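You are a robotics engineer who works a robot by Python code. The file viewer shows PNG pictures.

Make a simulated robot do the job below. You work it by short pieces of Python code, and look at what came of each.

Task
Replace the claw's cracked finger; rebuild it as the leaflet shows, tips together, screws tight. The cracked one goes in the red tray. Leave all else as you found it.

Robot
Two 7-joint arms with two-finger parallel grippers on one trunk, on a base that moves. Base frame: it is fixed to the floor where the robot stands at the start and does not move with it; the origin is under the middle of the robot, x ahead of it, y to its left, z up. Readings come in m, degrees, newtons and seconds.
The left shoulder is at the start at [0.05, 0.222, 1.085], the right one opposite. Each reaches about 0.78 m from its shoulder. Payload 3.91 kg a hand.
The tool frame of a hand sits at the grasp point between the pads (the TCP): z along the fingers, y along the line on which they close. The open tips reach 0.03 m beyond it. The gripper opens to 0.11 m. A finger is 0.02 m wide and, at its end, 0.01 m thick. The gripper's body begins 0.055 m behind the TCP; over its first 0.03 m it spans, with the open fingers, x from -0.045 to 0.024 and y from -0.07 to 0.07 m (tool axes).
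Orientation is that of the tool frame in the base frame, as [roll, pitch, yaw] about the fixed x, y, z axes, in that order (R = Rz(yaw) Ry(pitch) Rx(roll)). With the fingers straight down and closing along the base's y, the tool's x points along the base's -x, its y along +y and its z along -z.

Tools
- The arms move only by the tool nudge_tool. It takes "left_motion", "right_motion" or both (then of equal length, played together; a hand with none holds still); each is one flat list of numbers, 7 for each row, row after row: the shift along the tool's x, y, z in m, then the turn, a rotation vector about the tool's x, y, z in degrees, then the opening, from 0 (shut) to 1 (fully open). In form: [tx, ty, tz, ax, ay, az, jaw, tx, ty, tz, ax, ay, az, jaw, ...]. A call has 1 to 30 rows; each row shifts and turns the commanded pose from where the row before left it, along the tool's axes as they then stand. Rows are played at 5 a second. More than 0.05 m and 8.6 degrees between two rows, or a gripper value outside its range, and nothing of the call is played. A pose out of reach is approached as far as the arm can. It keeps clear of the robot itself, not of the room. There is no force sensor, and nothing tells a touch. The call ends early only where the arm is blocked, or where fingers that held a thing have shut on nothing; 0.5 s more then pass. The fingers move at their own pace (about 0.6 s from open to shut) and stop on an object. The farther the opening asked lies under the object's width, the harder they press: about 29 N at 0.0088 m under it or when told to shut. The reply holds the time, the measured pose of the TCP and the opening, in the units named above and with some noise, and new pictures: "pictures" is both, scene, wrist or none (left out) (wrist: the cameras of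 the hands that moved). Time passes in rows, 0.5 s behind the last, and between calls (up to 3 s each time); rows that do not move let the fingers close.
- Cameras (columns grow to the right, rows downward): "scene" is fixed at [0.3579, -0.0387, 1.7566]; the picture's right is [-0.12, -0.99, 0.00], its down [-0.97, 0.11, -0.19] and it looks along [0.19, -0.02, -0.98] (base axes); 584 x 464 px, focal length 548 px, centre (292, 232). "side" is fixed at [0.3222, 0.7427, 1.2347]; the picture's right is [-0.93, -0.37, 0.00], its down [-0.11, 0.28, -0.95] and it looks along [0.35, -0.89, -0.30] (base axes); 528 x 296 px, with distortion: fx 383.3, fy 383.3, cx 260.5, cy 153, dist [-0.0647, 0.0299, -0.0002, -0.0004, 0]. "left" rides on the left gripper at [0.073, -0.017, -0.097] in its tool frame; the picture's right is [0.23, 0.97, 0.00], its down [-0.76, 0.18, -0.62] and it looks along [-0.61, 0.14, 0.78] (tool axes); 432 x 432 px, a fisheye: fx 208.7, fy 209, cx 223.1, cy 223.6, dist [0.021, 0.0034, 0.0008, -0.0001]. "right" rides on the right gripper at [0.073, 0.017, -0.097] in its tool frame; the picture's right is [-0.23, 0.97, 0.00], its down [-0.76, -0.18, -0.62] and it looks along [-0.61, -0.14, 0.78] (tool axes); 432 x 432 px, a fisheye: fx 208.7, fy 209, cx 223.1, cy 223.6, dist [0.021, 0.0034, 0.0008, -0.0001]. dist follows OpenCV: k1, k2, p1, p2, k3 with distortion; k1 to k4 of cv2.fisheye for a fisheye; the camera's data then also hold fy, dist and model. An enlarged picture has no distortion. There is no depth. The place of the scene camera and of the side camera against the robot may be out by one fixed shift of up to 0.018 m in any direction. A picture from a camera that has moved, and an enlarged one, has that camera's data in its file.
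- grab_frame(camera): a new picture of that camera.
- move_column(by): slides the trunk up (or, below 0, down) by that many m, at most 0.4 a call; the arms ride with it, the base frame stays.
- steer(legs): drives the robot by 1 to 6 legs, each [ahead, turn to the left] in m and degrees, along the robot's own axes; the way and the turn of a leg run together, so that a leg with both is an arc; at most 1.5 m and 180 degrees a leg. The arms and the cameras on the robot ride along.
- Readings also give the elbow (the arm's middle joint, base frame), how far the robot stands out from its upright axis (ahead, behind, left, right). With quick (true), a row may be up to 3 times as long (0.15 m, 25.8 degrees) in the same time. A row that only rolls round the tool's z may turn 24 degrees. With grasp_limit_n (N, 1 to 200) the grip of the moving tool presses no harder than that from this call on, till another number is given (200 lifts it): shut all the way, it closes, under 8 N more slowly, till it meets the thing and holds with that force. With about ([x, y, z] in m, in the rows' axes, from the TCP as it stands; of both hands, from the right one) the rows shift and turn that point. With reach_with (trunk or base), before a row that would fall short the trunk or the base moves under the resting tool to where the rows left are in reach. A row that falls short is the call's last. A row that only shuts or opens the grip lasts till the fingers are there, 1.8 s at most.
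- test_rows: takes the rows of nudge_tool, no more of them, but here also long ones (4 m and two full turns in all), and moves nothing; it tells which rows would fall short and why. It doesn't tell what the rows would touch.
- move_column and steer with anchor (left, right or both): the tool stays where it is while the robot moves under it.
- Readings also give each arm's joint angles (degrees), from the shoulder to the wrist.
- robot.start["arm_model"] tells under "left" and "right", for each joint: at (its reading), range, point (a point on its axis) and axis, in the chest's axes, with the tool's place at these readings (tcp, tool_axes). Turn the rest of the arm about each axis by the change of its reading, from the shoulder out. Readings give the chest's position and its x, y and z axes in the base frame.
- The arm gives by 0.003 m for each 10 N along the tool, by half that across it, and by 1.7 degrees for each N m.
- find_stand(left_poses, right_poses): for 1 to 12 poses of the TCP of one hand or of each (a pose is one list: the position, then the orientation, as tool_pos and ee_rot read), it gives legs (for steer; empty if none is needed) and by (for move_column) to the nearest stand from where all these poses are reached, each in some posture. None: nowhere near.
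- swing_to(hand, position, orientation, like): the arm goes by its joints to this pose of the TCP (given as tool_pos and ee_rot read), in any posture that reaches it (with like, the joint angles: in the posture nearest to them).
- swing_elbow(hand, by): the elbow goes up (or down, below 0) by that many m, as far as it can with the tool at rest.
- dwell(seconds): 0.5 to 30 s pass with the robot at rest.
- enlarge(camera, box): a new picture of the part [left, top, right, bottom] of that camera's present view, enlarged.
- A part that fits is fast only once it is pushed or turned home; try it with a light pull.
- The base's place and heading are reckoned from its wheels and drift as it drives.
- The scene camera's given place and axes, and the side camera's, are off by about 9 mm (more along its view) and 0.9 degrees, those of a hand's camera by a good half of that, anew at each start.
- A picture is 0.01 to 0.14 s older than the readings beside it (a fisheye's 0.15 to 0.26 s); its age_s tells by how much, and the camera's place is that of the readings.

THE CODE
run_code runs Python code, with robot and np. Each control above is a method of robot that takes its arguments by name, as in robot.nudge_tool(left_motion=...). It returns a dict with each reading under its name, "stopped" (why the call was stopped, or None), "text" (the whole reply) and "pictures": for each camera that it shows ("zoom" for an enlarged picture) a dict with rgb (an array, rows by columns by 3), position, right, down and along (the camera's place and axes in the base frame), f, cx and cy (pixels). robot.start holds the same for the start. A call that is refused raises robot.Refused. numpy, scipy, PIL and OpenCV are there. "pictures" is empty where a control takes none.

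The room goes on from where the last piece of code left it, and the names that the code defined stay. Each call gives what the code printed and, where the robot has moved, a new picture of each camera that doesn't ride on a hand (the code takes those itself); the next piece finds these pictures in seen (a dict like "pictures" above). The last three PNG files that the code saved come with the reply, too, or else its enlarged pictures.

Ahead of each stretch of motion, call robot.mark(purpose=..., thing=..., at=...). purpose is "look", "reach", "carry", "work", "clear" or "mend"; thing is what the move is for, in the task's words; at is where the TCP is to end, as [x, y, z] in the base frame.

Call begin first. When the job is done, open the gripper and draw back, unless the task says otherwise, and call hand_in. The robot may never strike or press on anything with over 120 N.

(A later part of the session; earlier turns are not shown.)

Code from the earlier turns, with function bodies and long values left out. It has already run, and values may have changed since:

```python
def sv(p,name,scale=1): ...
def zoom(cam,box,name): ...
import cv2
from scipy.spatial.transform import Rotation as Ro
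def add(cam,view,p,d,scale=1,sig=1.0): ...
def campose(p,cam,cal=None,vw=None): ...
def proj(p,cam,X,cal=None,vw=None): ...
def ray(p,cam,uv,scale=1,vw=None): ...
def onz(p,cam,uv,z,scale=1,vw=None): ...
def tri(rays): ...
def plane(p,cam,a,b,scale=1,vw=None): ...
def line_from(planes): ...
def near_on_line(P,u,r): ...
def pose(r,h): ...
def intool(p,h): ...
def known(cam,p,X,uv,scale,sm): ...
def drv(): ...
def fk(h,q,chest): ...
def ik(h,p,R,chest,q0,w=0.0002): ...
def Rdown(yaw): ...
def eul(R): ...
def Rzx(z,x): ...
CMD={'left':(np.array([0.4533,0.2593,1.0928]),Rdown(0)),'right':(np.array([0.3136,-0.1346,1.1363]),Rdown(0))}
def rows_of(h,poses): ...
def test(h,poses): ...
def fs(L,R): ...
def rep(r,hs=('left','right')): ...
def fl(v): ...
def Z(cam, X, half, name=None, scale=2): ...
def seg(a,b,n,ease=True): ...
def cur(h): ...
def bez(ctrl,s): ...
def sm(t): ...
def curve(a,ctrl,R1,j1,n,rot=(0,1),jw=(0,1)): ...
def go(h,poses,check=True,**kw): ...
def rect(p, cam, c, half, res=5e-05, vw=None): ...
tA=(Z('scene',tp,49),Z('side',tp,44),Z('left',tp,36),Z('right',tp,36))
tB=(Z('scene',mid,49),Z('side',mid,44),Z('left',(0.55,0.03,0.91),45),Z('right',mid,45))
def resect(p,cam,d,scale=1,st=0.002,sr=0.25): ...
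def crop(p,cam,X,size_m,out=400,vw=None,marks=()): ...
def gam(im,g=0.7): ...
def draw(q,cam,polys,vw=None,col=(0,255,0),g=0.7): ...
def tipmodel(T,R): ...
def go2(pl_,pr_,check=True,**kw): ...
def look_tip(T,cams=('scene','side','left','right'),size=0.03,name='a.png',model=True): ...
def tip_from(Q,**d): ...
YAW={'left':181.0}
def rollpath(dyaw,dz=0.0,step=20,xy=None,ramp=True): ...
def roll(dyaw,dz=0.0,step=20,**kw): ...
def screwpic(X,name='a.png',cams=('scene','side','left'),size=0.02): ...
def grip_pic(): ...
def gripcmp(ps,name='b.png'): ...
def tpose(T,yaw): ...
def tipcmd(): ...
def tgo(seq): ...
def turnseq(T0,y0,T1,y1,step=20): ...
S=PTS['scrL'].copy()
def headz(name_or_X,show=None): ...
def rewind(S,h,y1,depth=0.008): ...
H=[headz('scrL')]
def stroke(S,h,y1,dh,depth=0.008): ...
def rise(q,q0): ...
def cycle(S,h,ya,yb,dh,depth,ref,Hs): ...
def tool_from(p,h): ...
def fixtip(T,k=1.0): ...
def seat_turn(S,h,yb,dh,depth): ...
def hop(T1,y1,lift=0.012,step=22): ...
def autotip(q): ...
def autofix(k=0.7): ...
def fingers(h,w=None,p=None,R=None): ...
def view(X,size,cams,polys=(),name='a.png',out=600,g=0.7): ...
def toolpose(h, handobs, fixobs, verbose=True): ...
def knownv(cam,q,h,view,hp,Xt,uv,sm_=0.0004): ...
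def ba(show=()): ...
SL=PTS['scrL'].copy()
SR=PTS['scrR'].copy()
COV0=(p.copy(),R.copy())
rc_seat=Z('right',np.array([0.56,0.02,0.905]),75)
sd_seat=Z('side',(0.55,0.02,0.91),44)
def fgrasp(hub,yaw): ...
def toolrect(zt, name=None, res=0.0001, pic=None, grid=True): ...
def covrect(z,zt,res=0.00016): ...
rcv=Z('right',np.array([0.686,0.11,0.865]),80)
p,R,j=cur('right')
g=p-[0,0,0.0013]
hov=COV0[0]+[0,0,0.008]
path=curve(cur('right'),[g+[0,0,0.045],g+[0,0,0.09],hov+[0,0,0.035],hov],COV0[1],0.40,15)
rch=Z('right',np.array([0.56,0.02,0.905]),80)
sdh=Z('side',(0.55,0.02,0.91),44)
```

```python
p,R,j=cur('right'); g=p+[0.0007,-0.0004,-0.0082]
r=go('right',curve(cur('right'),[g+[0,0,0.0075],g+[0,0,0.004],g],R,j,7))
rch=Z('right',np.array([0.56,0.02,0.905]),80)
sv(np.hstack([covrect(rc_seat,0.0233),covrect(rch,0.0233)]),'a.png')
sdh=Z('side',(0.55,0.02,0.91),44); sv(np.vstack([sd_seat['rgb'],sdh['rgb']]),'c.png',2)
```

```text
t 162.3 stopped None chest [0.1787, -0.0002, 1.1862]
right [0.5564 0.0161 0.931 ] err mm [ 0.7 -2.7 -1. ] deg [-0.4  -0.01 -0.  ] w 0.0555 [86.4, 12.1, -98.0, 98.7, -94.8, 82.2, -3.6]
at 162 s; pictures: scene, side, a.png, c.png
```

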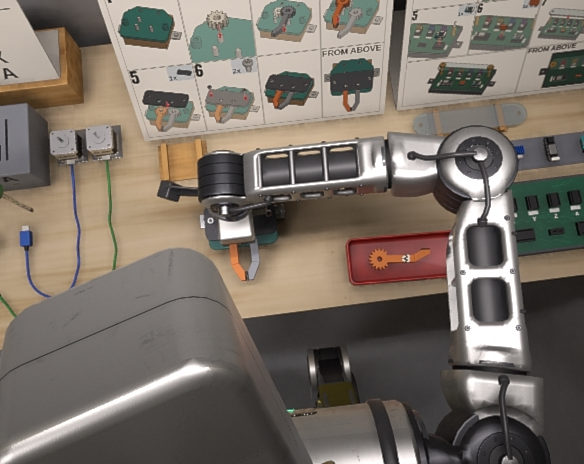

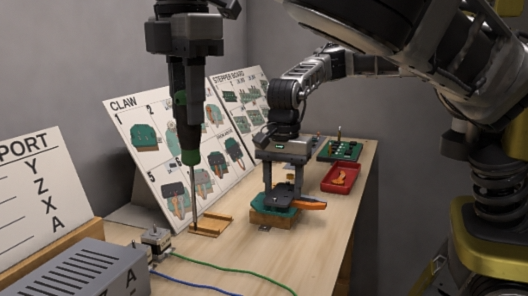

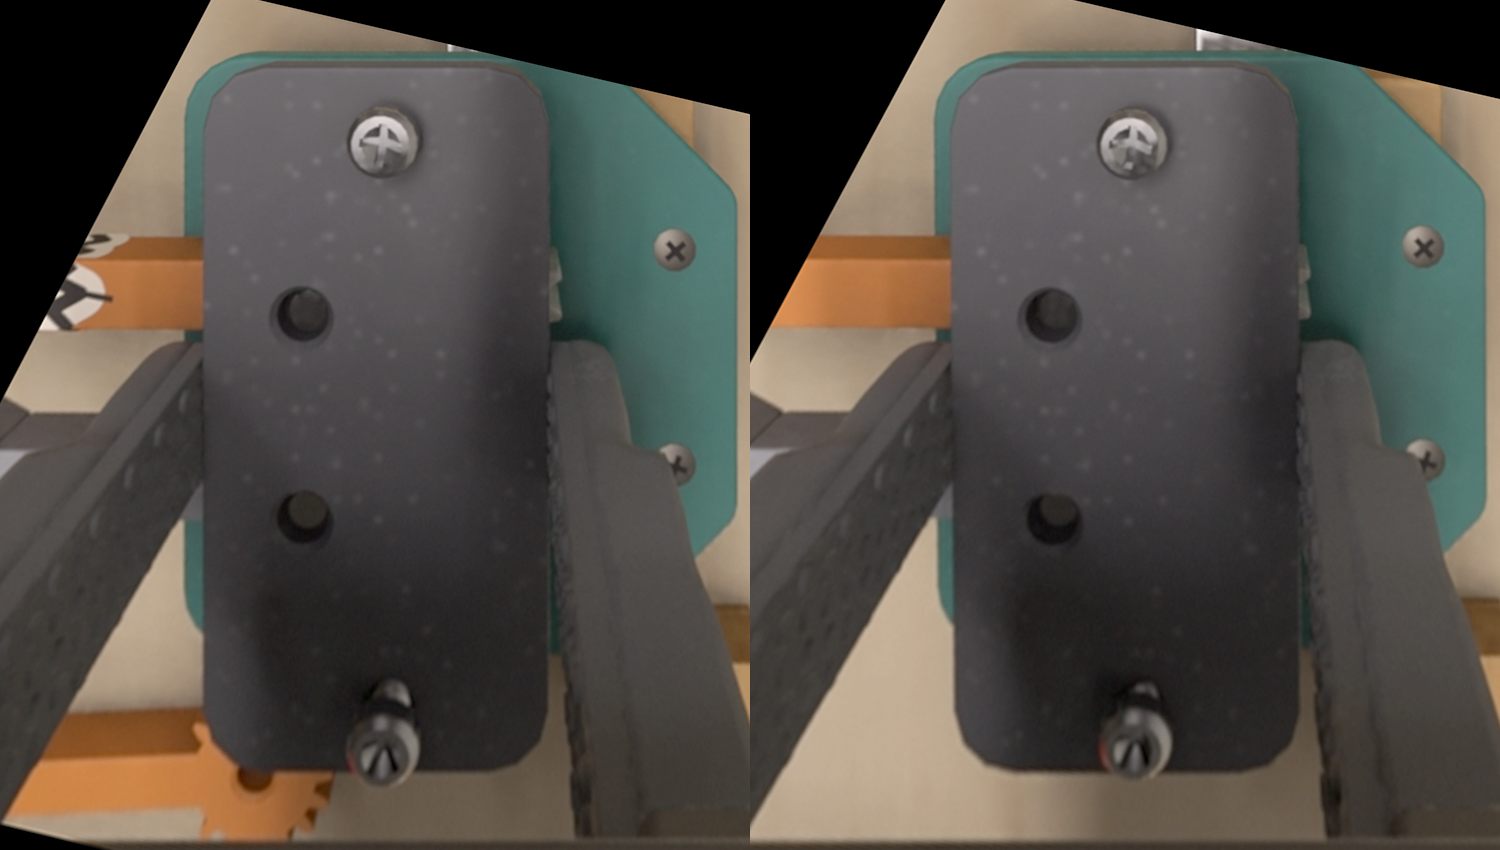

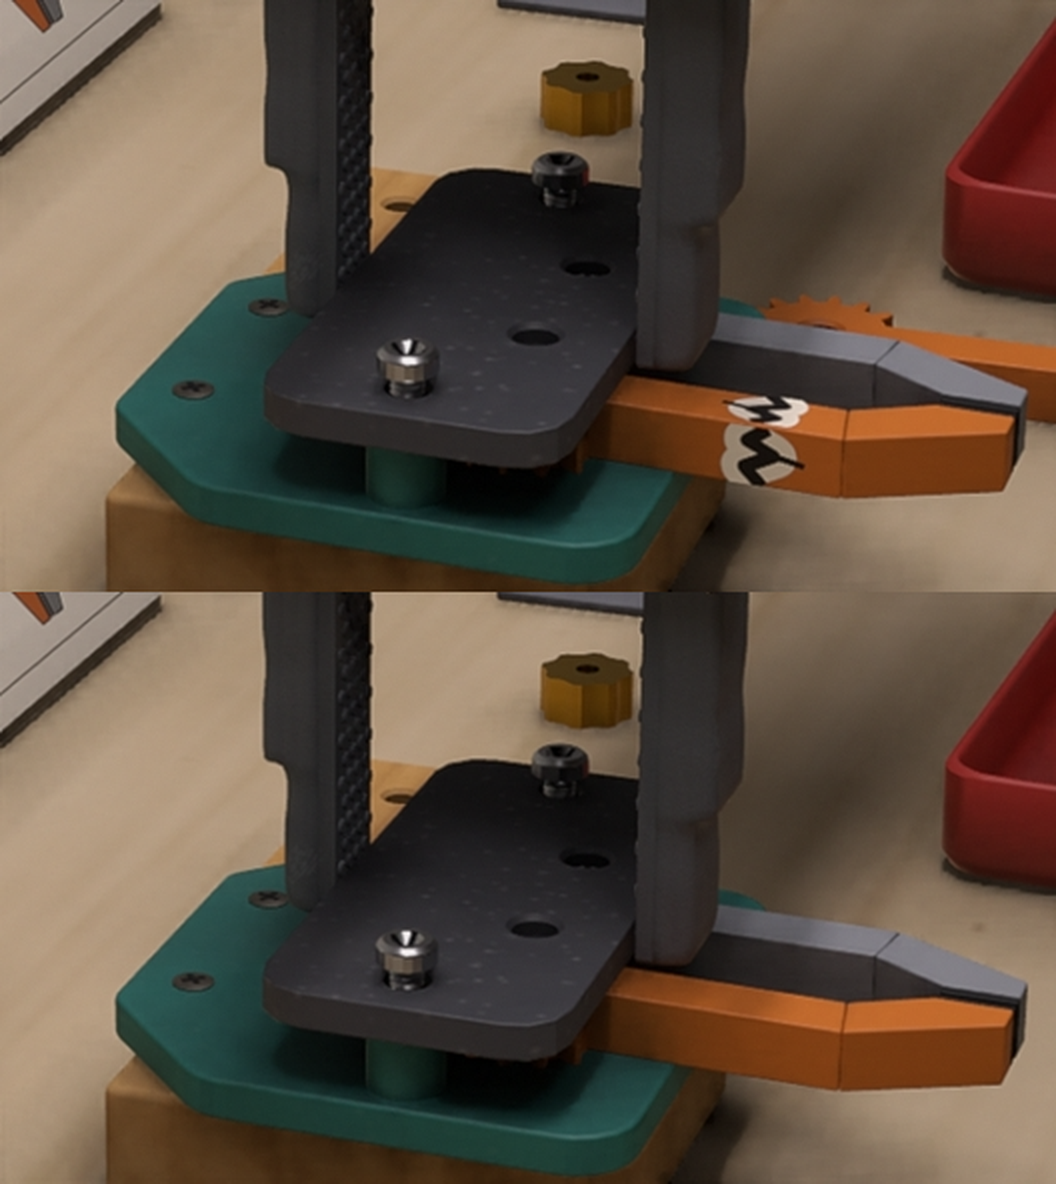

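```python
p,R,j=cur('right'); away=np.array([0.50,-0.28,1.03])
robot.mark(purpose='clear',thing='cover',at=fl(away))
r=go('right',[(p,R,0.6)],check=False)
pr_=curve(cur('right'),[p+[0,0,0.04],p+[0,0,0.09],away],R,1.0,14,jw=(0.35,1)); pr_+=[pr_[-1]]*8
T1=SL+[0,0,0.0095]; pe,Re,_=tpose(T1,449)
pl_=[cur('left')]*7+curve(cur('left'),[pe+[0,0,0.045],pe],Re,0.0,15)
robot.mark(purpose='reach',thing='left screw, with the screwdriver',at=fl(pe))
r=go2(pl_,pr_); YAW['left']=449
```

```text
t 163.3 stopped None chest [0.1785, -0.0001, 1.1862]
right [0.5563 0.0162 0.9306] err mm [ 0.6 -2.6 -1.4] deg [-0.2  0.1 -0. ] w 0.0665 [86.3, 12.1, -98.0, 98.6, -94.8, 82.1, -3.7]
Traceback (most recent call last):
  File "code73", line 9, in <module>
    r=go2(pl_,pr_); YAW['left']=449
  File "code29", line 8, in go2
    r=robot.nudge_tool(**kk,**kw)
Refused: row 10 steps farther than a row can; nothing moved
at 163 s; pictures: scene, side
```

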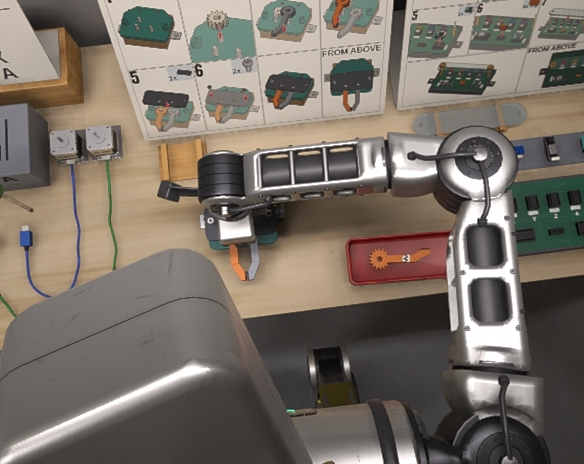

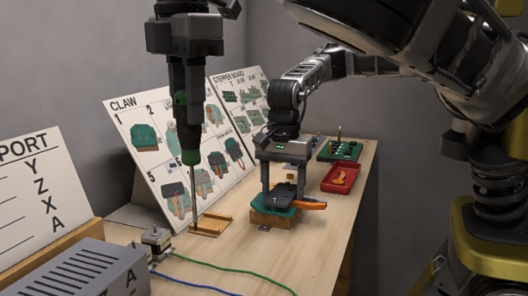

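```python
Q=look_tip(tipcmd(),('scene','side','left'))
def crosses(hl,hr,name='b.png'):
    sv(np.hstack([gam(rect(Z('scene',X,25),'scene',X,0.008,0.00004)) for X in (SL+[0,0,hl],SR+[0,0,hr])]),name)
crosses(0.004,0.004); gripcmp([tA[2],grip_pic()],'c.png')
print(rise(headz(S),H[0]))
```

```text
(4.2105263157894735, 0.0, 0.67)
at 163 s; pictures: a.png, b.png, c.png
```

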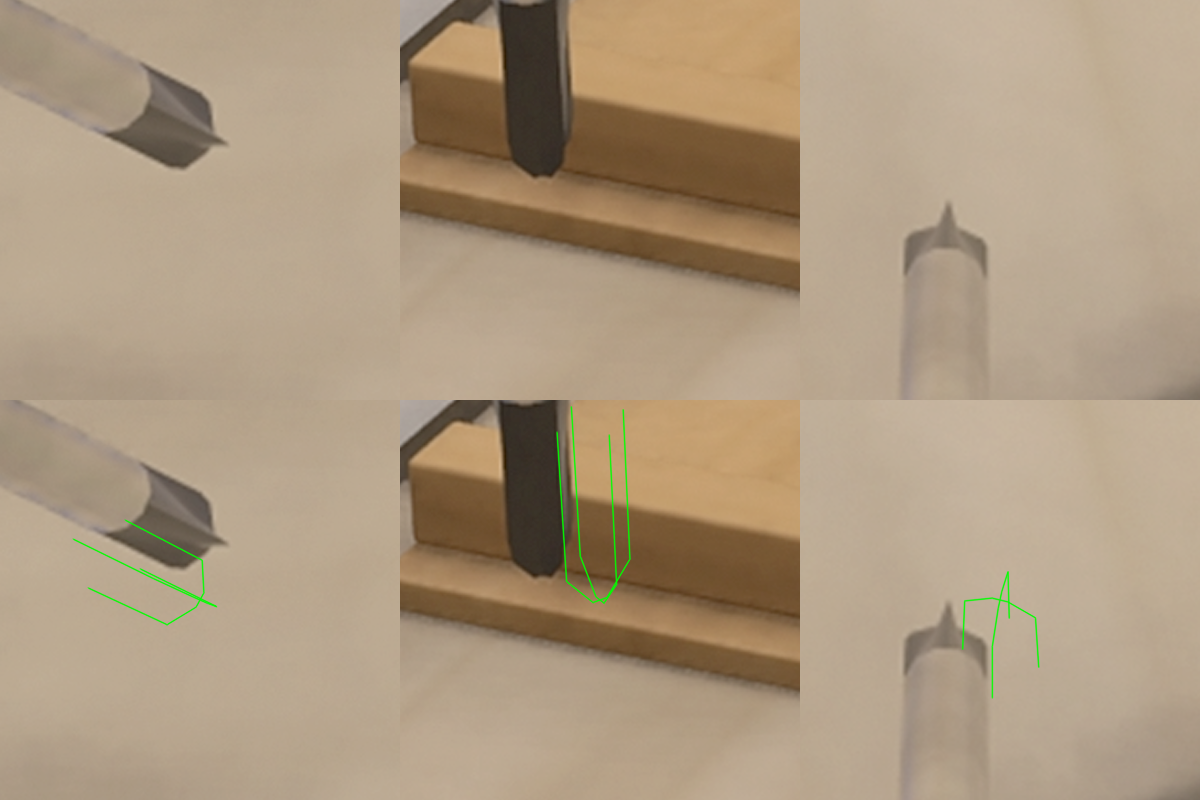

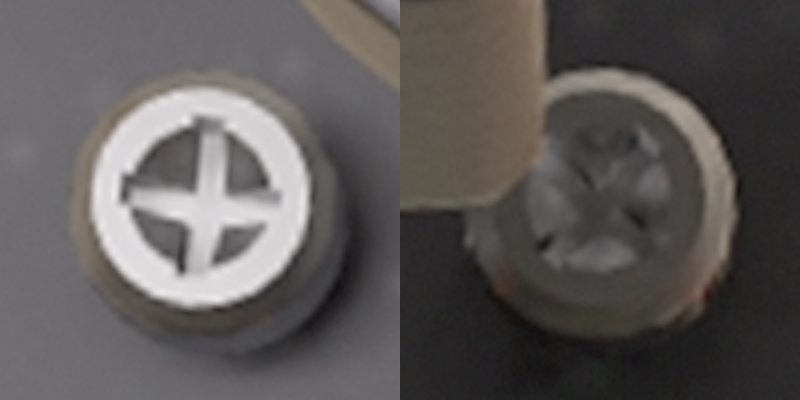

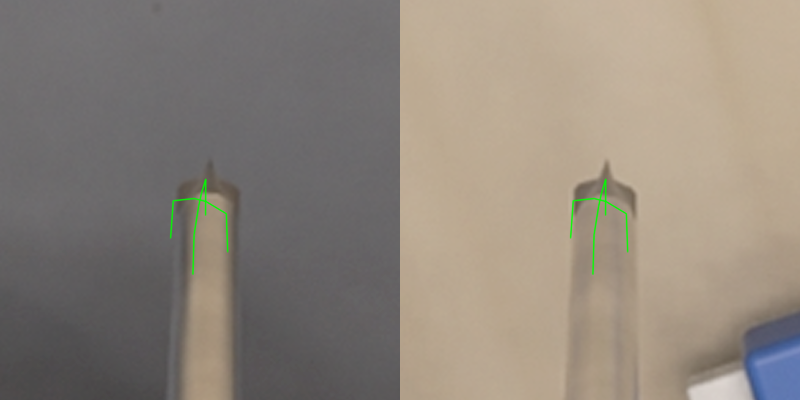

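```python
p,R,j=cur('right')
pr_=curve(cur('right'),[p+[0,0,0.04],p+[0,0,0.09],away],R,1.0,17,jw=(0.35,1)); pr_+=[pr_[-1]]*7
pl_=[cur('left')]*9+curve(cur('left'),[pe+[0,0,0.045],pe],Re,0.0,15)
robot.mark(purpose='reach',thing='left screw, with the screwdriver',at=fl(pe))
r=go2(pl_,pr_); YAW['left']=449
Q=look_tip(tipcmd(),('scene','side','left'))
```

```text
t 168.4 stopped None chest [0.1774, -0.0005, 1.1842]
left [0.5579 0.0674 1.1185] err mm [2.  0.6 0.2] deg [-0.01 -0.3  -0.8 ] w 0.0322 [124.1, 26.4, -105.6, 106.0, 119.0, -82.9, 161.6]
right [ 0.5004 -0.2805  1.028 ] err mm [ 0.4 -0.5 -2. ] deg [ 0.1 -0.1  0.2] w 0.1097 [96.7, 75.6, -89.6, 130.9, -84.1, 94.1, -35.4]
at 168 s; pictures: scene, side, a.png
```

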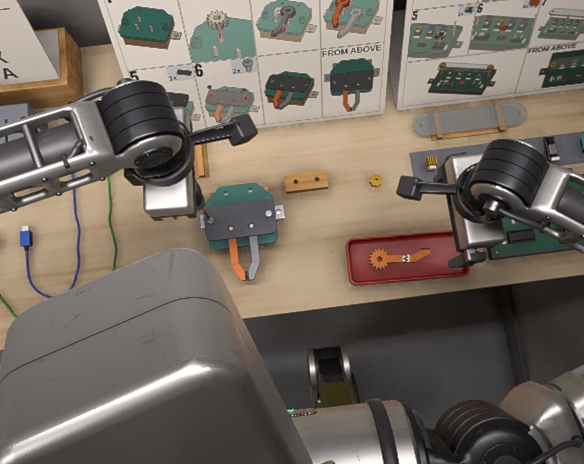

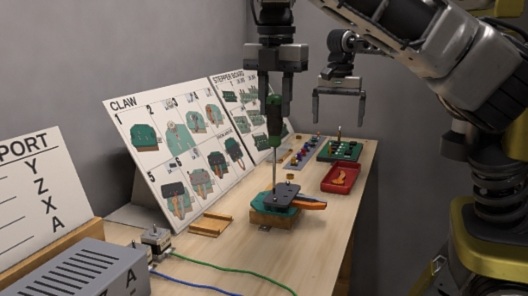

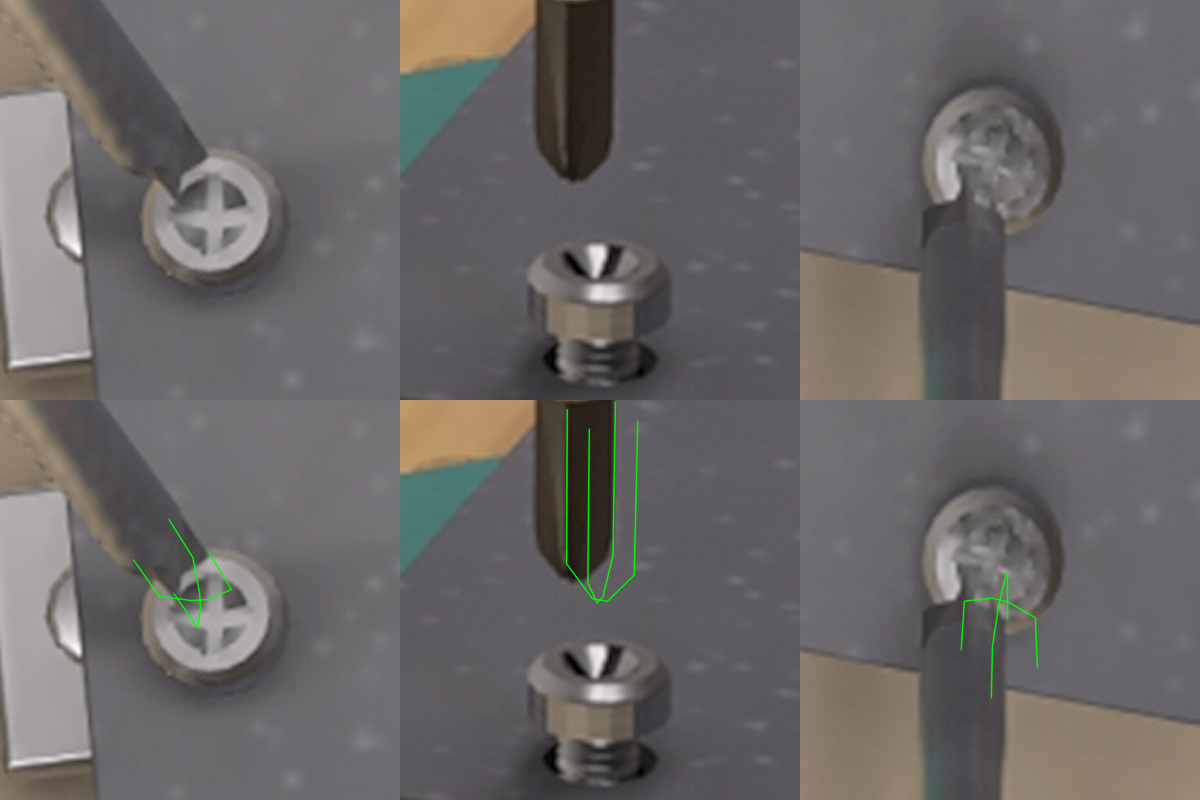

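```python
fixtip(tip_from(Q,scene=(-22,-28),side=(-27,-20)),0.9)
robot.mark(purpose='work',thing='left screw',at=fl(tpose(SL-[0,0,0.003],180)[0]))
h=0.004; y=449
r=tgo([(SL+[0,0,h+0.004],y),(SL+[0,0,h+0.001],y),(SL+[0,0,h-0.002],y),(SL+[0,0,h-0.005],y),(SL+[0,0,h-0.006],y-4)])
Q=screwpic(SL+[0,0,0.003],size=0.024); print(rise(headz(S),H[0]))
```

```text
tip [0.5582 0.0663 0.9242] [0.06 0.06]
corr mm [1.6 1.1 1.7]
t 169.8 stopped None chest [0.177, -0.0006, 1.1843]
left [0.5561 0.0645 1.1097] err mm [ 0.  -2.3  2.9] deg [ 0.28 -0.23 -0.6 ] w 0.0322 [122.7, 26.1, -105.6, 106.5, 117.8, -82.4, 158.9]
(4.2105263157894735, 0.12, 0.95)
at 170 s; pictures: scene, side, a.png
```

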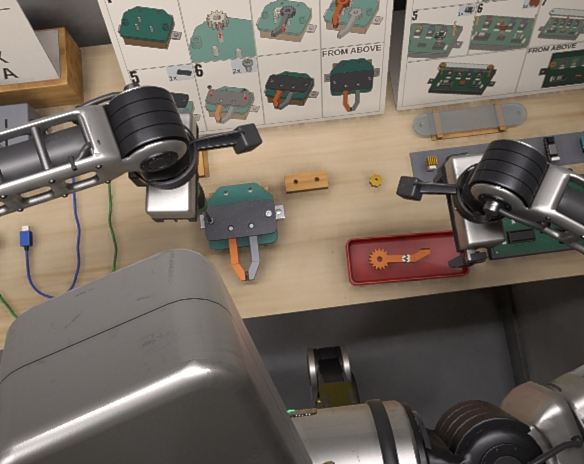

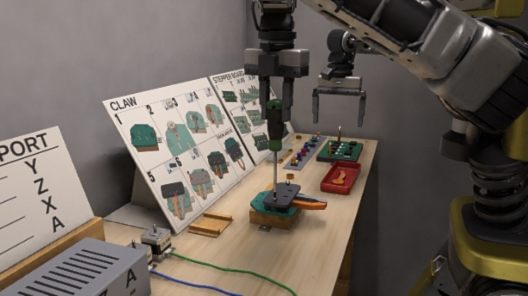

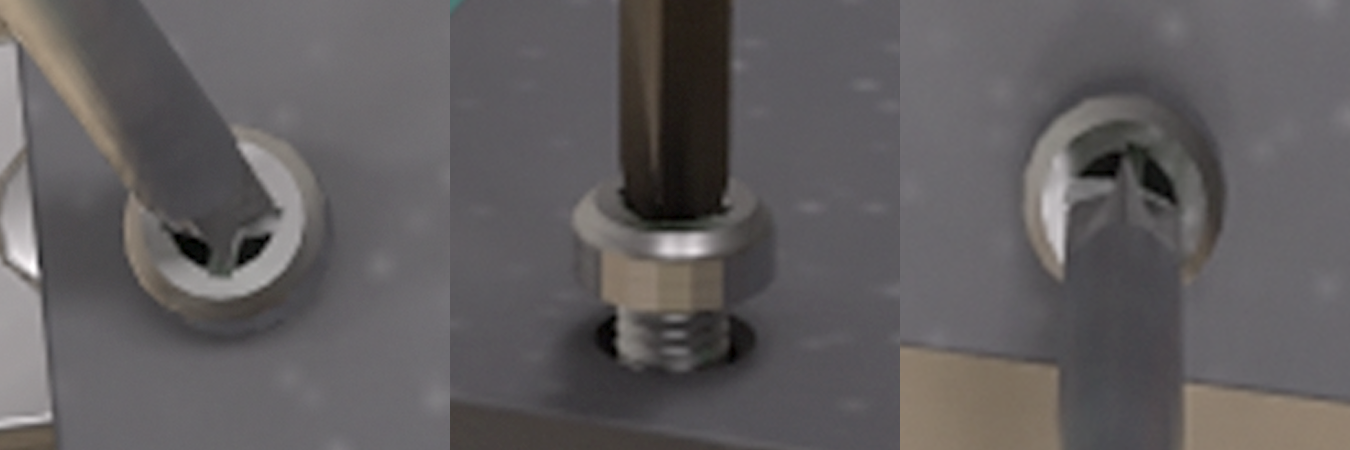

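```python
def rise2(q,q0,y0=160,y1=240):
    a=cv2.GaussianBlur(q['rgb'].astype(np.float32),(0,0),2); b=cv2.GaussianBlur(q0['rgb'].astype(np.float32),(0,0),2)
    t=b[y0:y1,100:300]; m=cv2.matchTemplate(a[:,70:330],t,cv2.TM_CCOEFF_NORMED); _,v,_,loc=cv2.minMaxLoc(m)
    return round((y0-loc[1])*0.06/0.912,2), round((loc[0]-30)*0.06,2), round(v,2)
TL=[headz(SL)]
r=tgo([(SL+[0,0,h-0.0075],442)]+turnseq(SL+[0,0,h-0.0075],442,SL+[0,0,h-0.0082],150,20))
TL.append(headz(SL)); print(rise2(TL[-1],TL[0]))
Q=screwpic(SL+[0,0,0.003],size=0.024); sv(np.hstack([gam(q['rgb']) for q in TL]),'b.png')
```

```text
t 173.7 stopped None chest [0.1772, -0.0005, 1.1845]
left [0.5552 0.0643 1.1085] err mm [ 1.6 -1.2  3.9] deg [-0.05 -0.09 -0.5 ] w 0.0322 [98.7, 27.0, -78.1, 106.9, 102.2, -102.7, -128.4]
(-0.86, 0.12, 0.97)
at 174 s; pictures: scene, side, a.png, b.png
```

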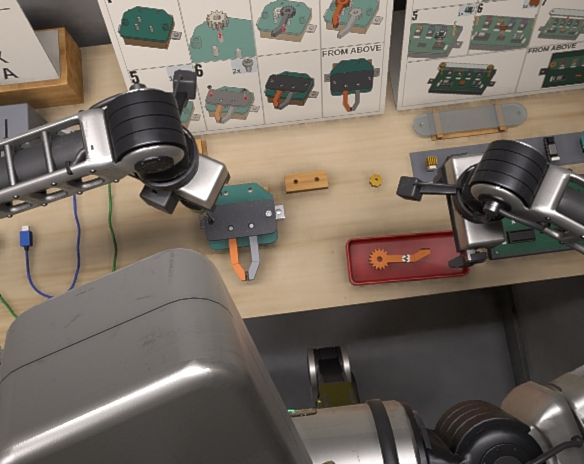

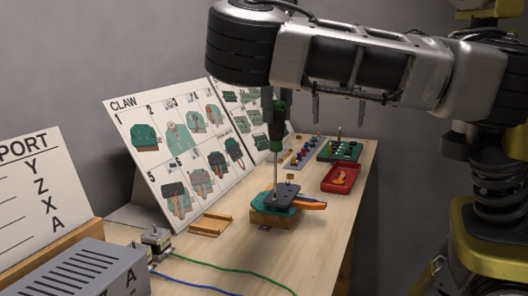

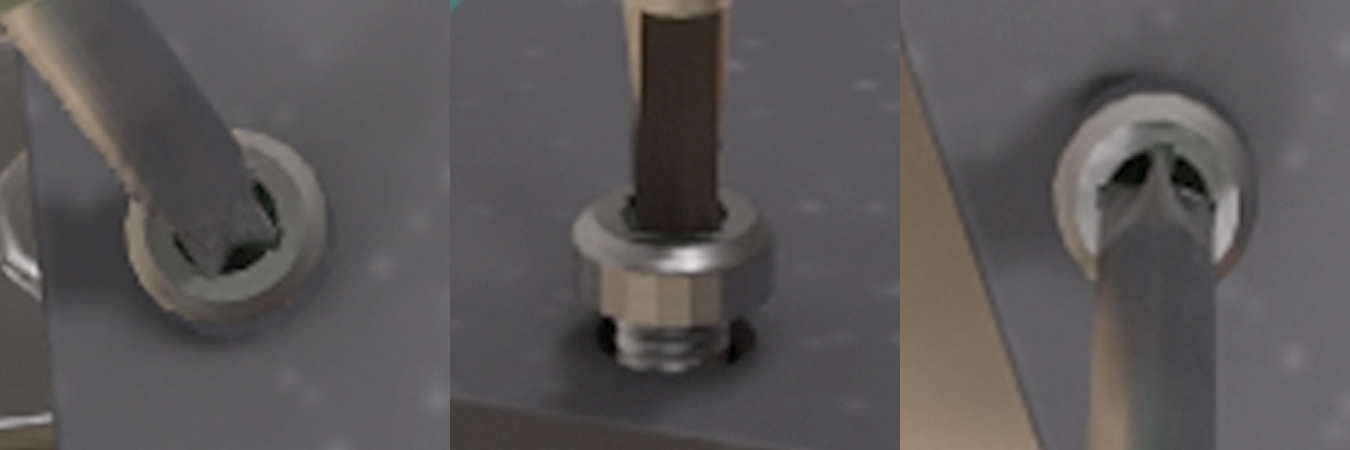

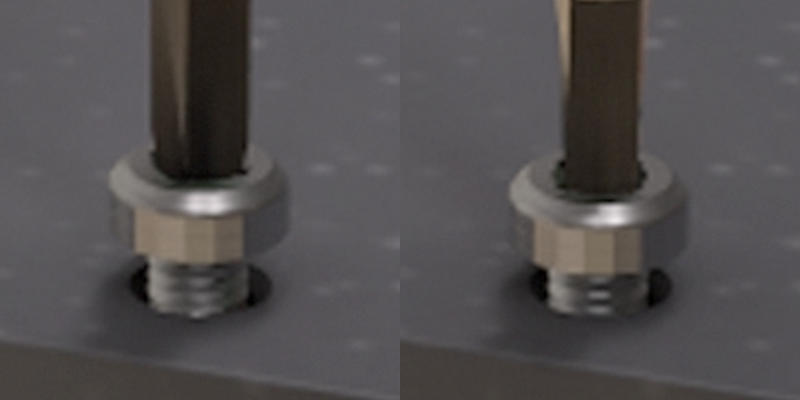

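```python
hL=0.004-0.00086
for k in range(4):
    r=tgo(rewind(SL,hL+0.0005,428,0.007)[:-2]); autofix(0.6)
    r=seat_turn(SL,hL,150,-0.00075,0.0075)
    TL.append(headz(SL)); m=rise2(TL[-1],TL[1],175,255); print('sink',m)
    new=0.00314+m[0]/1000; ok=0.0005<hL-new<0.001; hL=new
    if not ok: break
sv(np.hstack([gam(q['rgb']) for q in TL[-4:]]),'b.png'); print(hL); Q=screwpic(SL)
```

```text
t 177.1 stopped None chest [0.1775, -0.0005, 1.1843]
left [0.5588 0.0657 1.1144] err mm [ 2. -1. -0.] deg [-0.17 -0.15 -0.6 ] w 0.0322 [126.8, 25.2, -109.8, 105.9, 121.3, -79.6, 139.3]
auto (np.float64(-3.0), -9, np.int64(57))
corr mm [0.2 0.1 0.4]
t 181.1 stopped None chest [0.1769, -0.0004, 1.1854]
left [0.5548 0.0647 1.1067] err mm [ 1.2 -0.8  3. ] deg [ 0.26 -0.15 -0.3 ] w 0.0322 [101.5, 27.2, -81.7, 107.0, 103.8, -100.0, -128.7]
sink (-0.79, 0.0, 0.99)
t 184.6 stopped None chest [0.1777, -0.001, 1.1849]
left [0.5573 0.0644 1.1105] err mm [ 0.5 -2.3 -3.1] deg [ 0.02 -0.22 -0.7 ] w 0.0322 [128.1, 24.7, -111.7, 106.5, 122.1, -77.9, 138.9]
auto (np.float64(7.5), 15, np.int64(58))
corr mm [-0.2 -0.1 -0.7]
t 188.6 stopped None chest [0.1772, -0.0011, 1.1844]
left [0.5539 0.0641 1.106 ] err mm [ 0.3 -1.4  3.1] deg [ 0.2  -0.46 -0.2 ] w 0.0322 [102.4, 27.5, -82.5, 107.4, 104.2, -99.2, -128.7]
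sink (-1.51, 0.0, 0.98)
t 192.0 stopped None chest [0.1779, -0.0011, 1.1853]
left [0.559  0.0638 1.1111] err mm [ 2.2 -2.9 -1.8] deg [ 0.15 -0.17 -0.4 ] w 0.0322 [129.2, 23.9, -113.2, 106.2, 123.2, -76.9, 138.4]
auto (np.float64(-0.5), 1, np.int64(58))
corr mm [ 0.1  0.  -0. ]
t 195.9 stopped None chest [0.1778, -0.0005, 1.1848]
left [0.5547 0.0642 1.1055] err mm [ 1.1 -1.3  3.3] deg [-0.08 -0.53 -0.3 ] w 0.0322 [102.7, 27.8, -83.1, 107.8, 104.3, -98.5, -128.7]
sink (-2.24, 0.0, 0.96)
t 199.3 stopped None chest [0.1776, -0.0013, 1.1848]
left [0.558  0.0652 1.1106] err mm [ 1.2 -1.5 -1.6] deg [ 0.05 -0.13 -0.5 ] w 0.0322 [130.7, 23.6, -114.9, 106.3, 124.4, -75.7, 137.5]
auto (np.float64(-0.5), -1, np.int64(64))
corr mm [0.1 0.  0. ]
t 203.4 stopped None chest [0.1773, -0.0009, 1.1841]
left [0.5529 0.0629 1.1063] err mm [-0.7 -2.6  4.9] deg [ 0.5  -0.52 -0.3 ] w 0.0321 [103.6, 27.3, -84.3, 107.4, 104.7, -98.0, -128.8]
sink (-2.96, 0.0, 0.94)
0.00018000000000000004
at 203 s; pictures: scene, side, b.png, a.png
```

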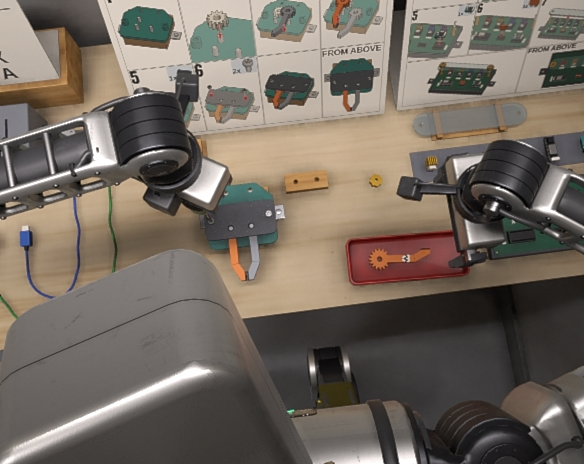

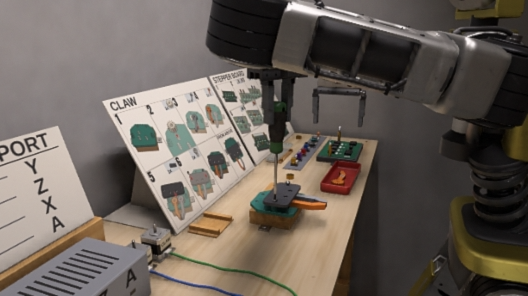

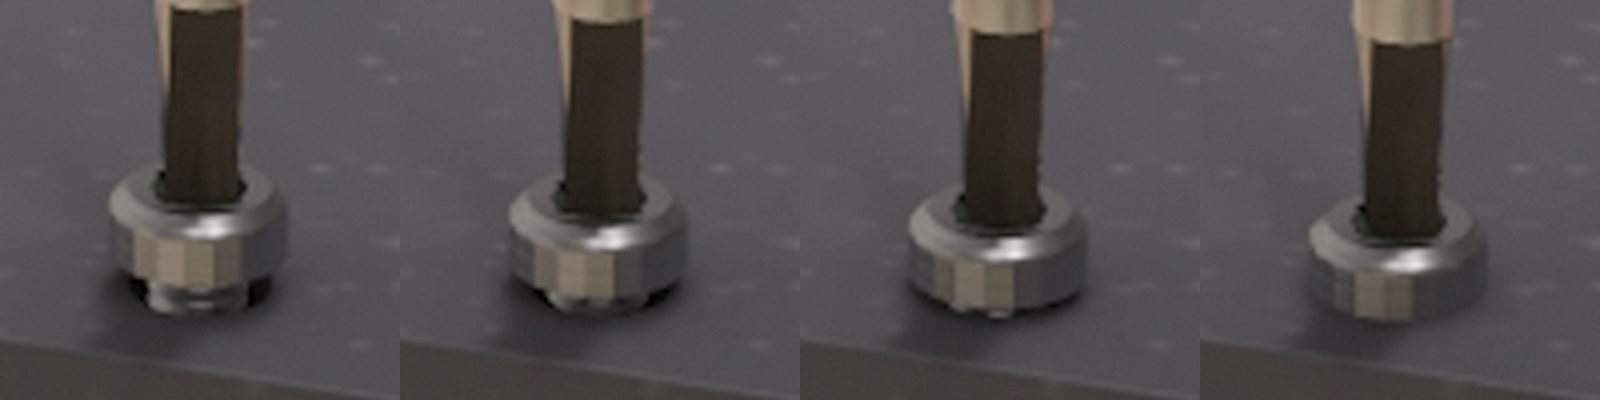

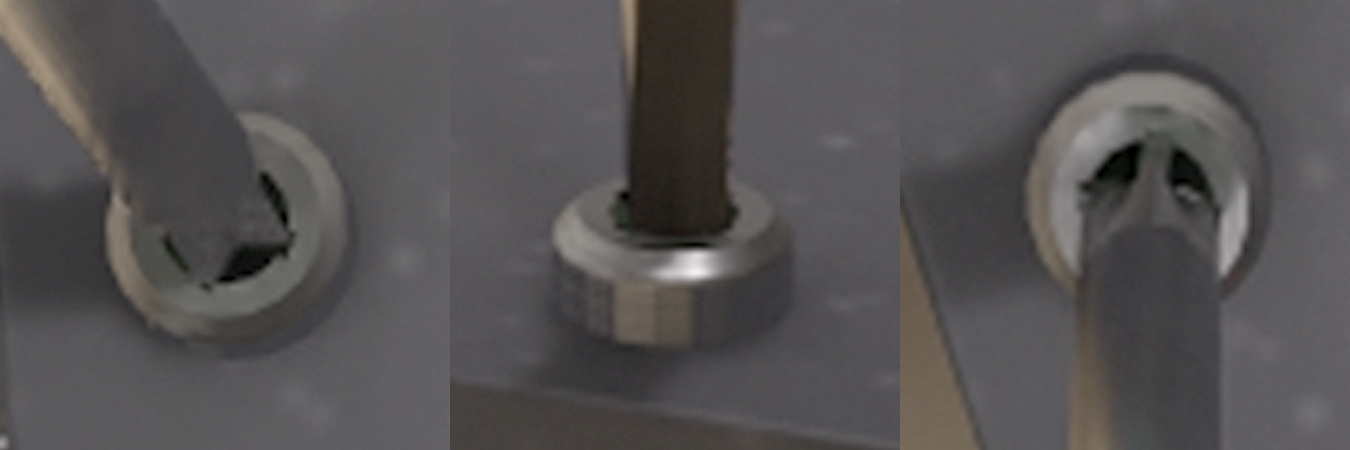

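```python
r=tgo(rewind(SL,hL+0.0005,338,0.007)[:-2]); autofix(0.6)
Tp=SL-[0,0,0.009]; y=338
r=tgo([(SL,y),(SL-[0,0,0.004],y),(Tp,y),(Tp,y-6)]+turnseq(Tp,y-6,Tp,268,11))
Q=screwpic(SL); QA=[Q]
```

```text
t 206.0 stopped None chest [0.1781, -0.0006, 1.1851]
left [0.5583 0.0612 1.1085] err mm [ 0.  -2.1 -3. ] deg [ 0.05 -0.13 -0.6 ] w 0.0321 [120.4, 26.1, -103.1, 105.9, 116.3, -83.9, 52.7]
auto (np.float64(10.0), 5, np.int64(57))
corr mm [-0.3 -0.1 -0.2]
t 208.8 stopped None chest [0.1767, -0.0011, 1.1833]
left [0.5572 0.0606 1.1048] err mm [ 1.4 -1.   5. ] deg [ 0.01  0.2  -0.2 ] w 0.0321 [113.3, 26.8, -95.7, 105.9, 111.5, -89.3, -14.5]
at 209 s; pictures: scene, side, a.png
```

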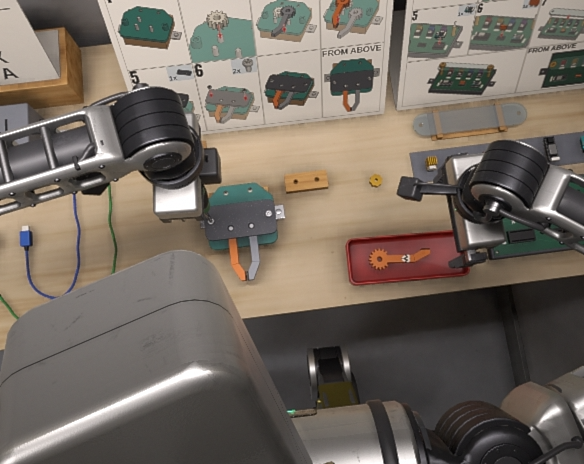

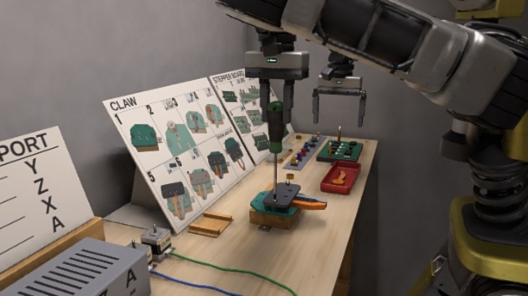

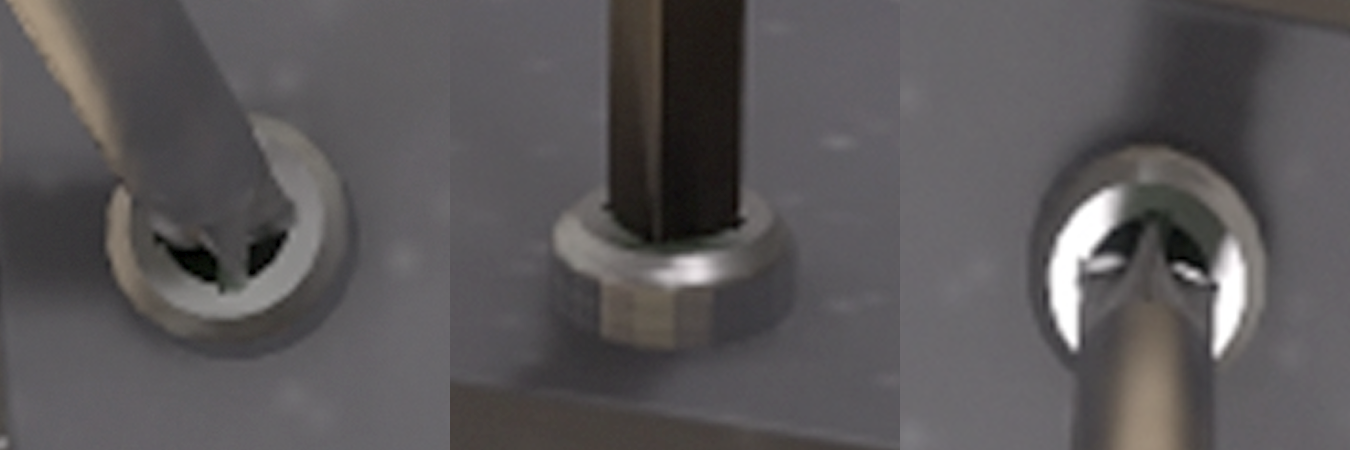

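```python
r=tgo([(Tp,263),(Tp,258),(Tp,253),(Tp,248)])
Q=screwpic(SL); QA.append(Q); p,R=CMD['left']; zz=Z('left',p+R@(0,0,0.06),60,'b.png',1.5)
```

```text
t 210.0 stopped None chest [0.1756, -0.0006, 1.1845]
left [0.555  0.0588 1.1041] err mm [ 0.1 -3.   4.3] deg [ 0.04  0.09 -0.3 ] w 0.0321 [111.9, 27.2, -94.1, 106.7, 110.3, -90.3, -33.4]
at 210 s; pictures: scene, side, a.png, b.png
```

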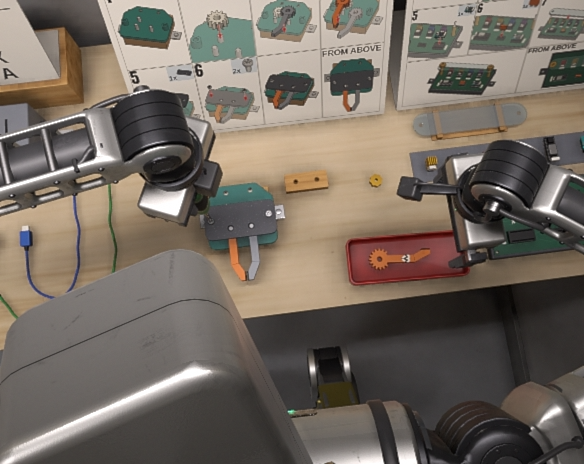

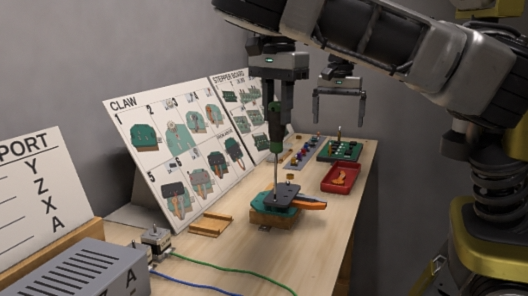

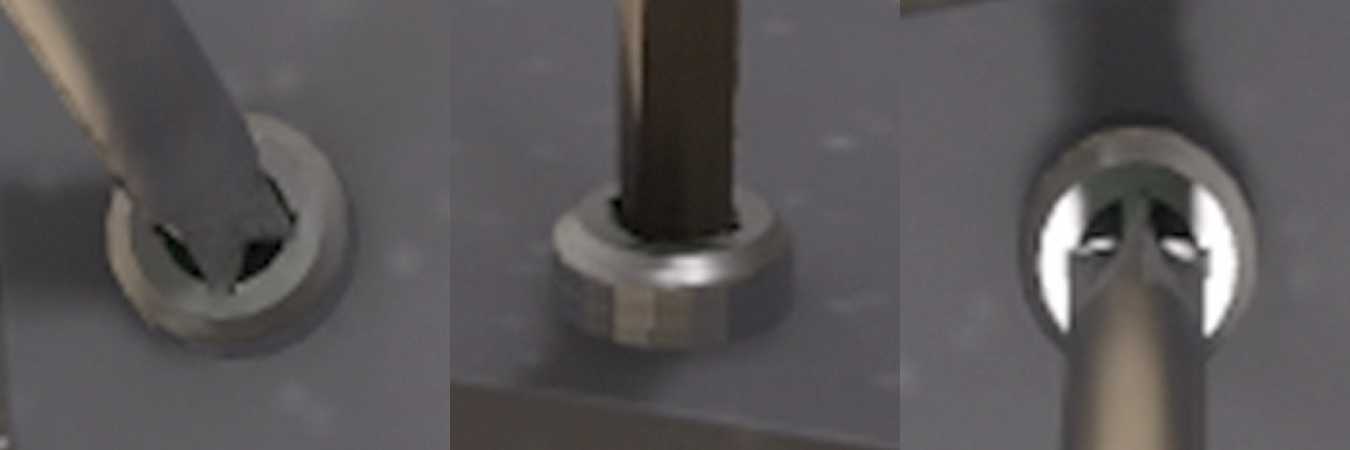

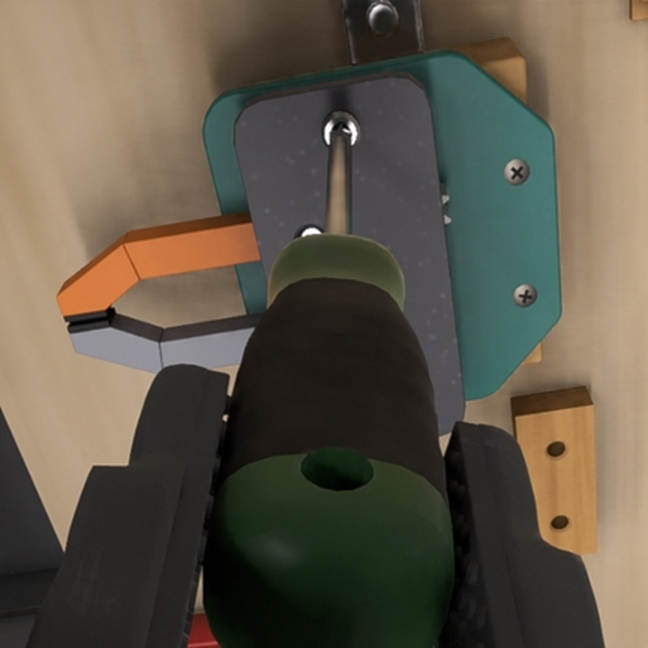

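```python
r=tgo([(Tp,243),(Tp,238),(Tp,233),(Tp,228)])
Q=screwpic(SL); QA.append(Q); p,R=CMD['left']; zz=Z('left',p+R@(0,0,0.06),60,'b.png',1.5)
```

```text
t 211.1 stopped None chest [0.1756, -0.0003, 1.1845]
left [0.5548 0.0612 1.1045] err mm [ 0.7 -1.1  4.7] deg [ 0.02 -0.28  0.5 ] w 0.0321 [109.6, 27.5, -91.4, 107.1, 108.8, -92.1, -51.9]
at 211 s; pictures: scene, side, a.png, b.png
```

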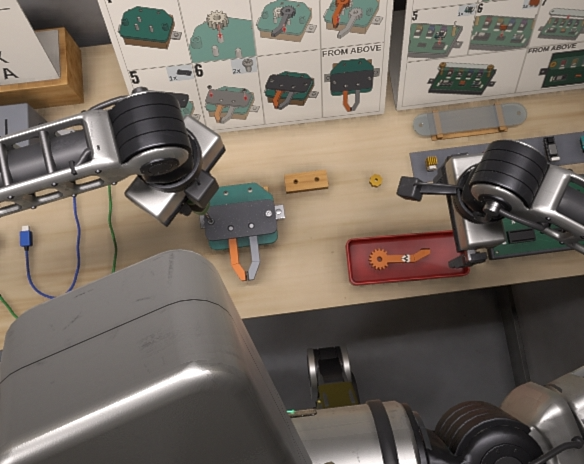

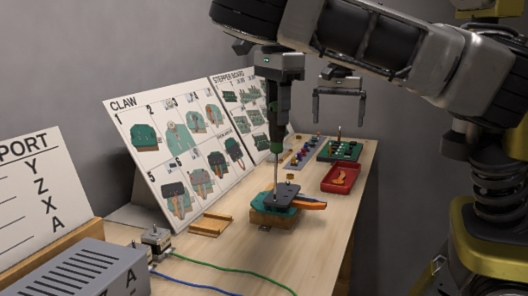

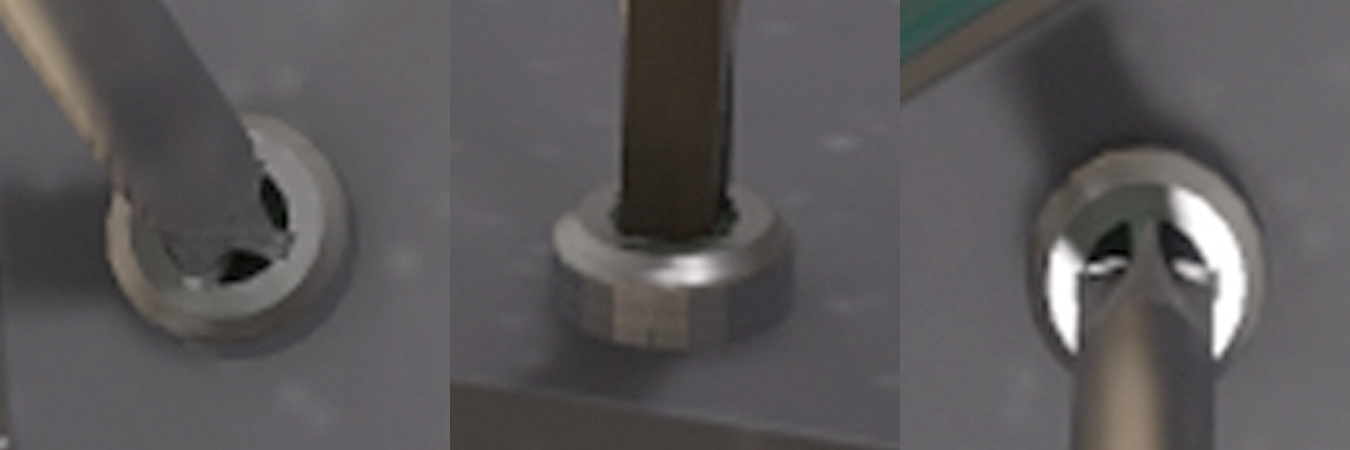

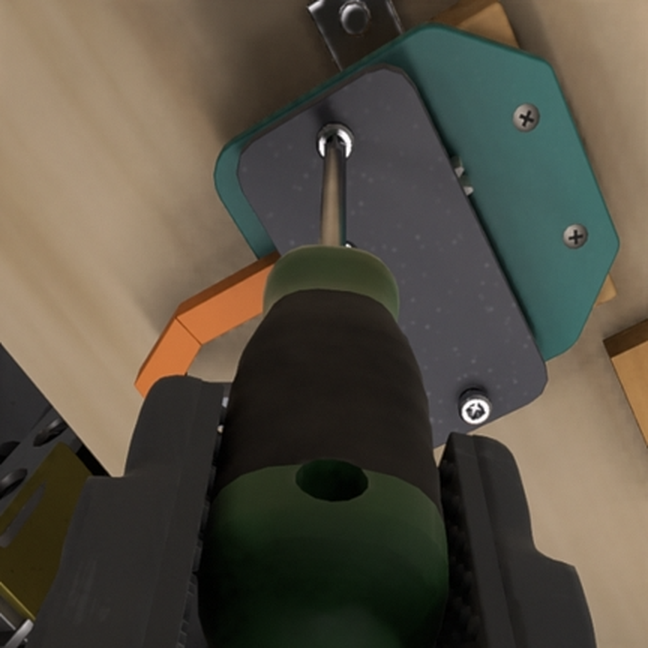

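```python
def lag():
    p=robot.grab_frame(camera='left')['pictures']['left']; pp,RR_=tool_from(p,'left'); print('lag',np.round((pp-CMD['left'][0])*1000,1),np.round(np.degrees(Ro.from_matrix(RR_@CMD['left'][1].T).as_rotvec()),2))
lag()
X=SL+[0,0,-0.002]
a=crop(tB[1],'side',X,0.016,500); b=crop(Z('side',X,44),'side',X,0.016,500)
im=np.ascontiguousarray(np.hstack([gam(a['rgb']),gam(b['rgb'])]))
for yy in (200,250,300,350): im[yy,::6]=(0,255,0)
sv(im,'a.png')
```

```text
lag [-0.7 -0.9  5.3] [-0.15 -0.14  0.29]
at 211 s; pictures: a.png
```

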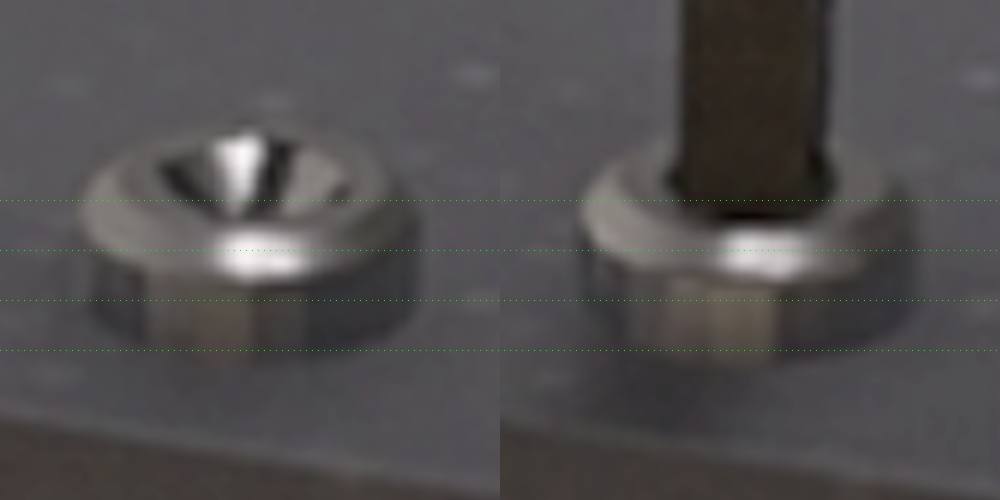

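```python
r=tgo([(Tp,224),(Tp,220),(Tp,216),(Tp,213)]); lag()
Q=screwpic(SL); QA.append(Q); p,R=CMD['left']; zz=Z('left',p+R@(0,0,0.06),60,'b.png',1.5)
```

```text
t 212.4 stopped None chest [0.1769, 0.0001, 1.1846]
left [0.5536 0.0616 1.1036] err mm [-0.1 -1.2  3.8] deg [0.39 0.14 0.7 ] w 0.0321 [109.0, 27.0, -90.7, 106.4, 108.6, -93.2, -66.7]
lag [ 0.4 -2.4  4.6] [0.31 0.18 0.5 ]
at 212 s; pictures: scene, side, a.png, b.png
```

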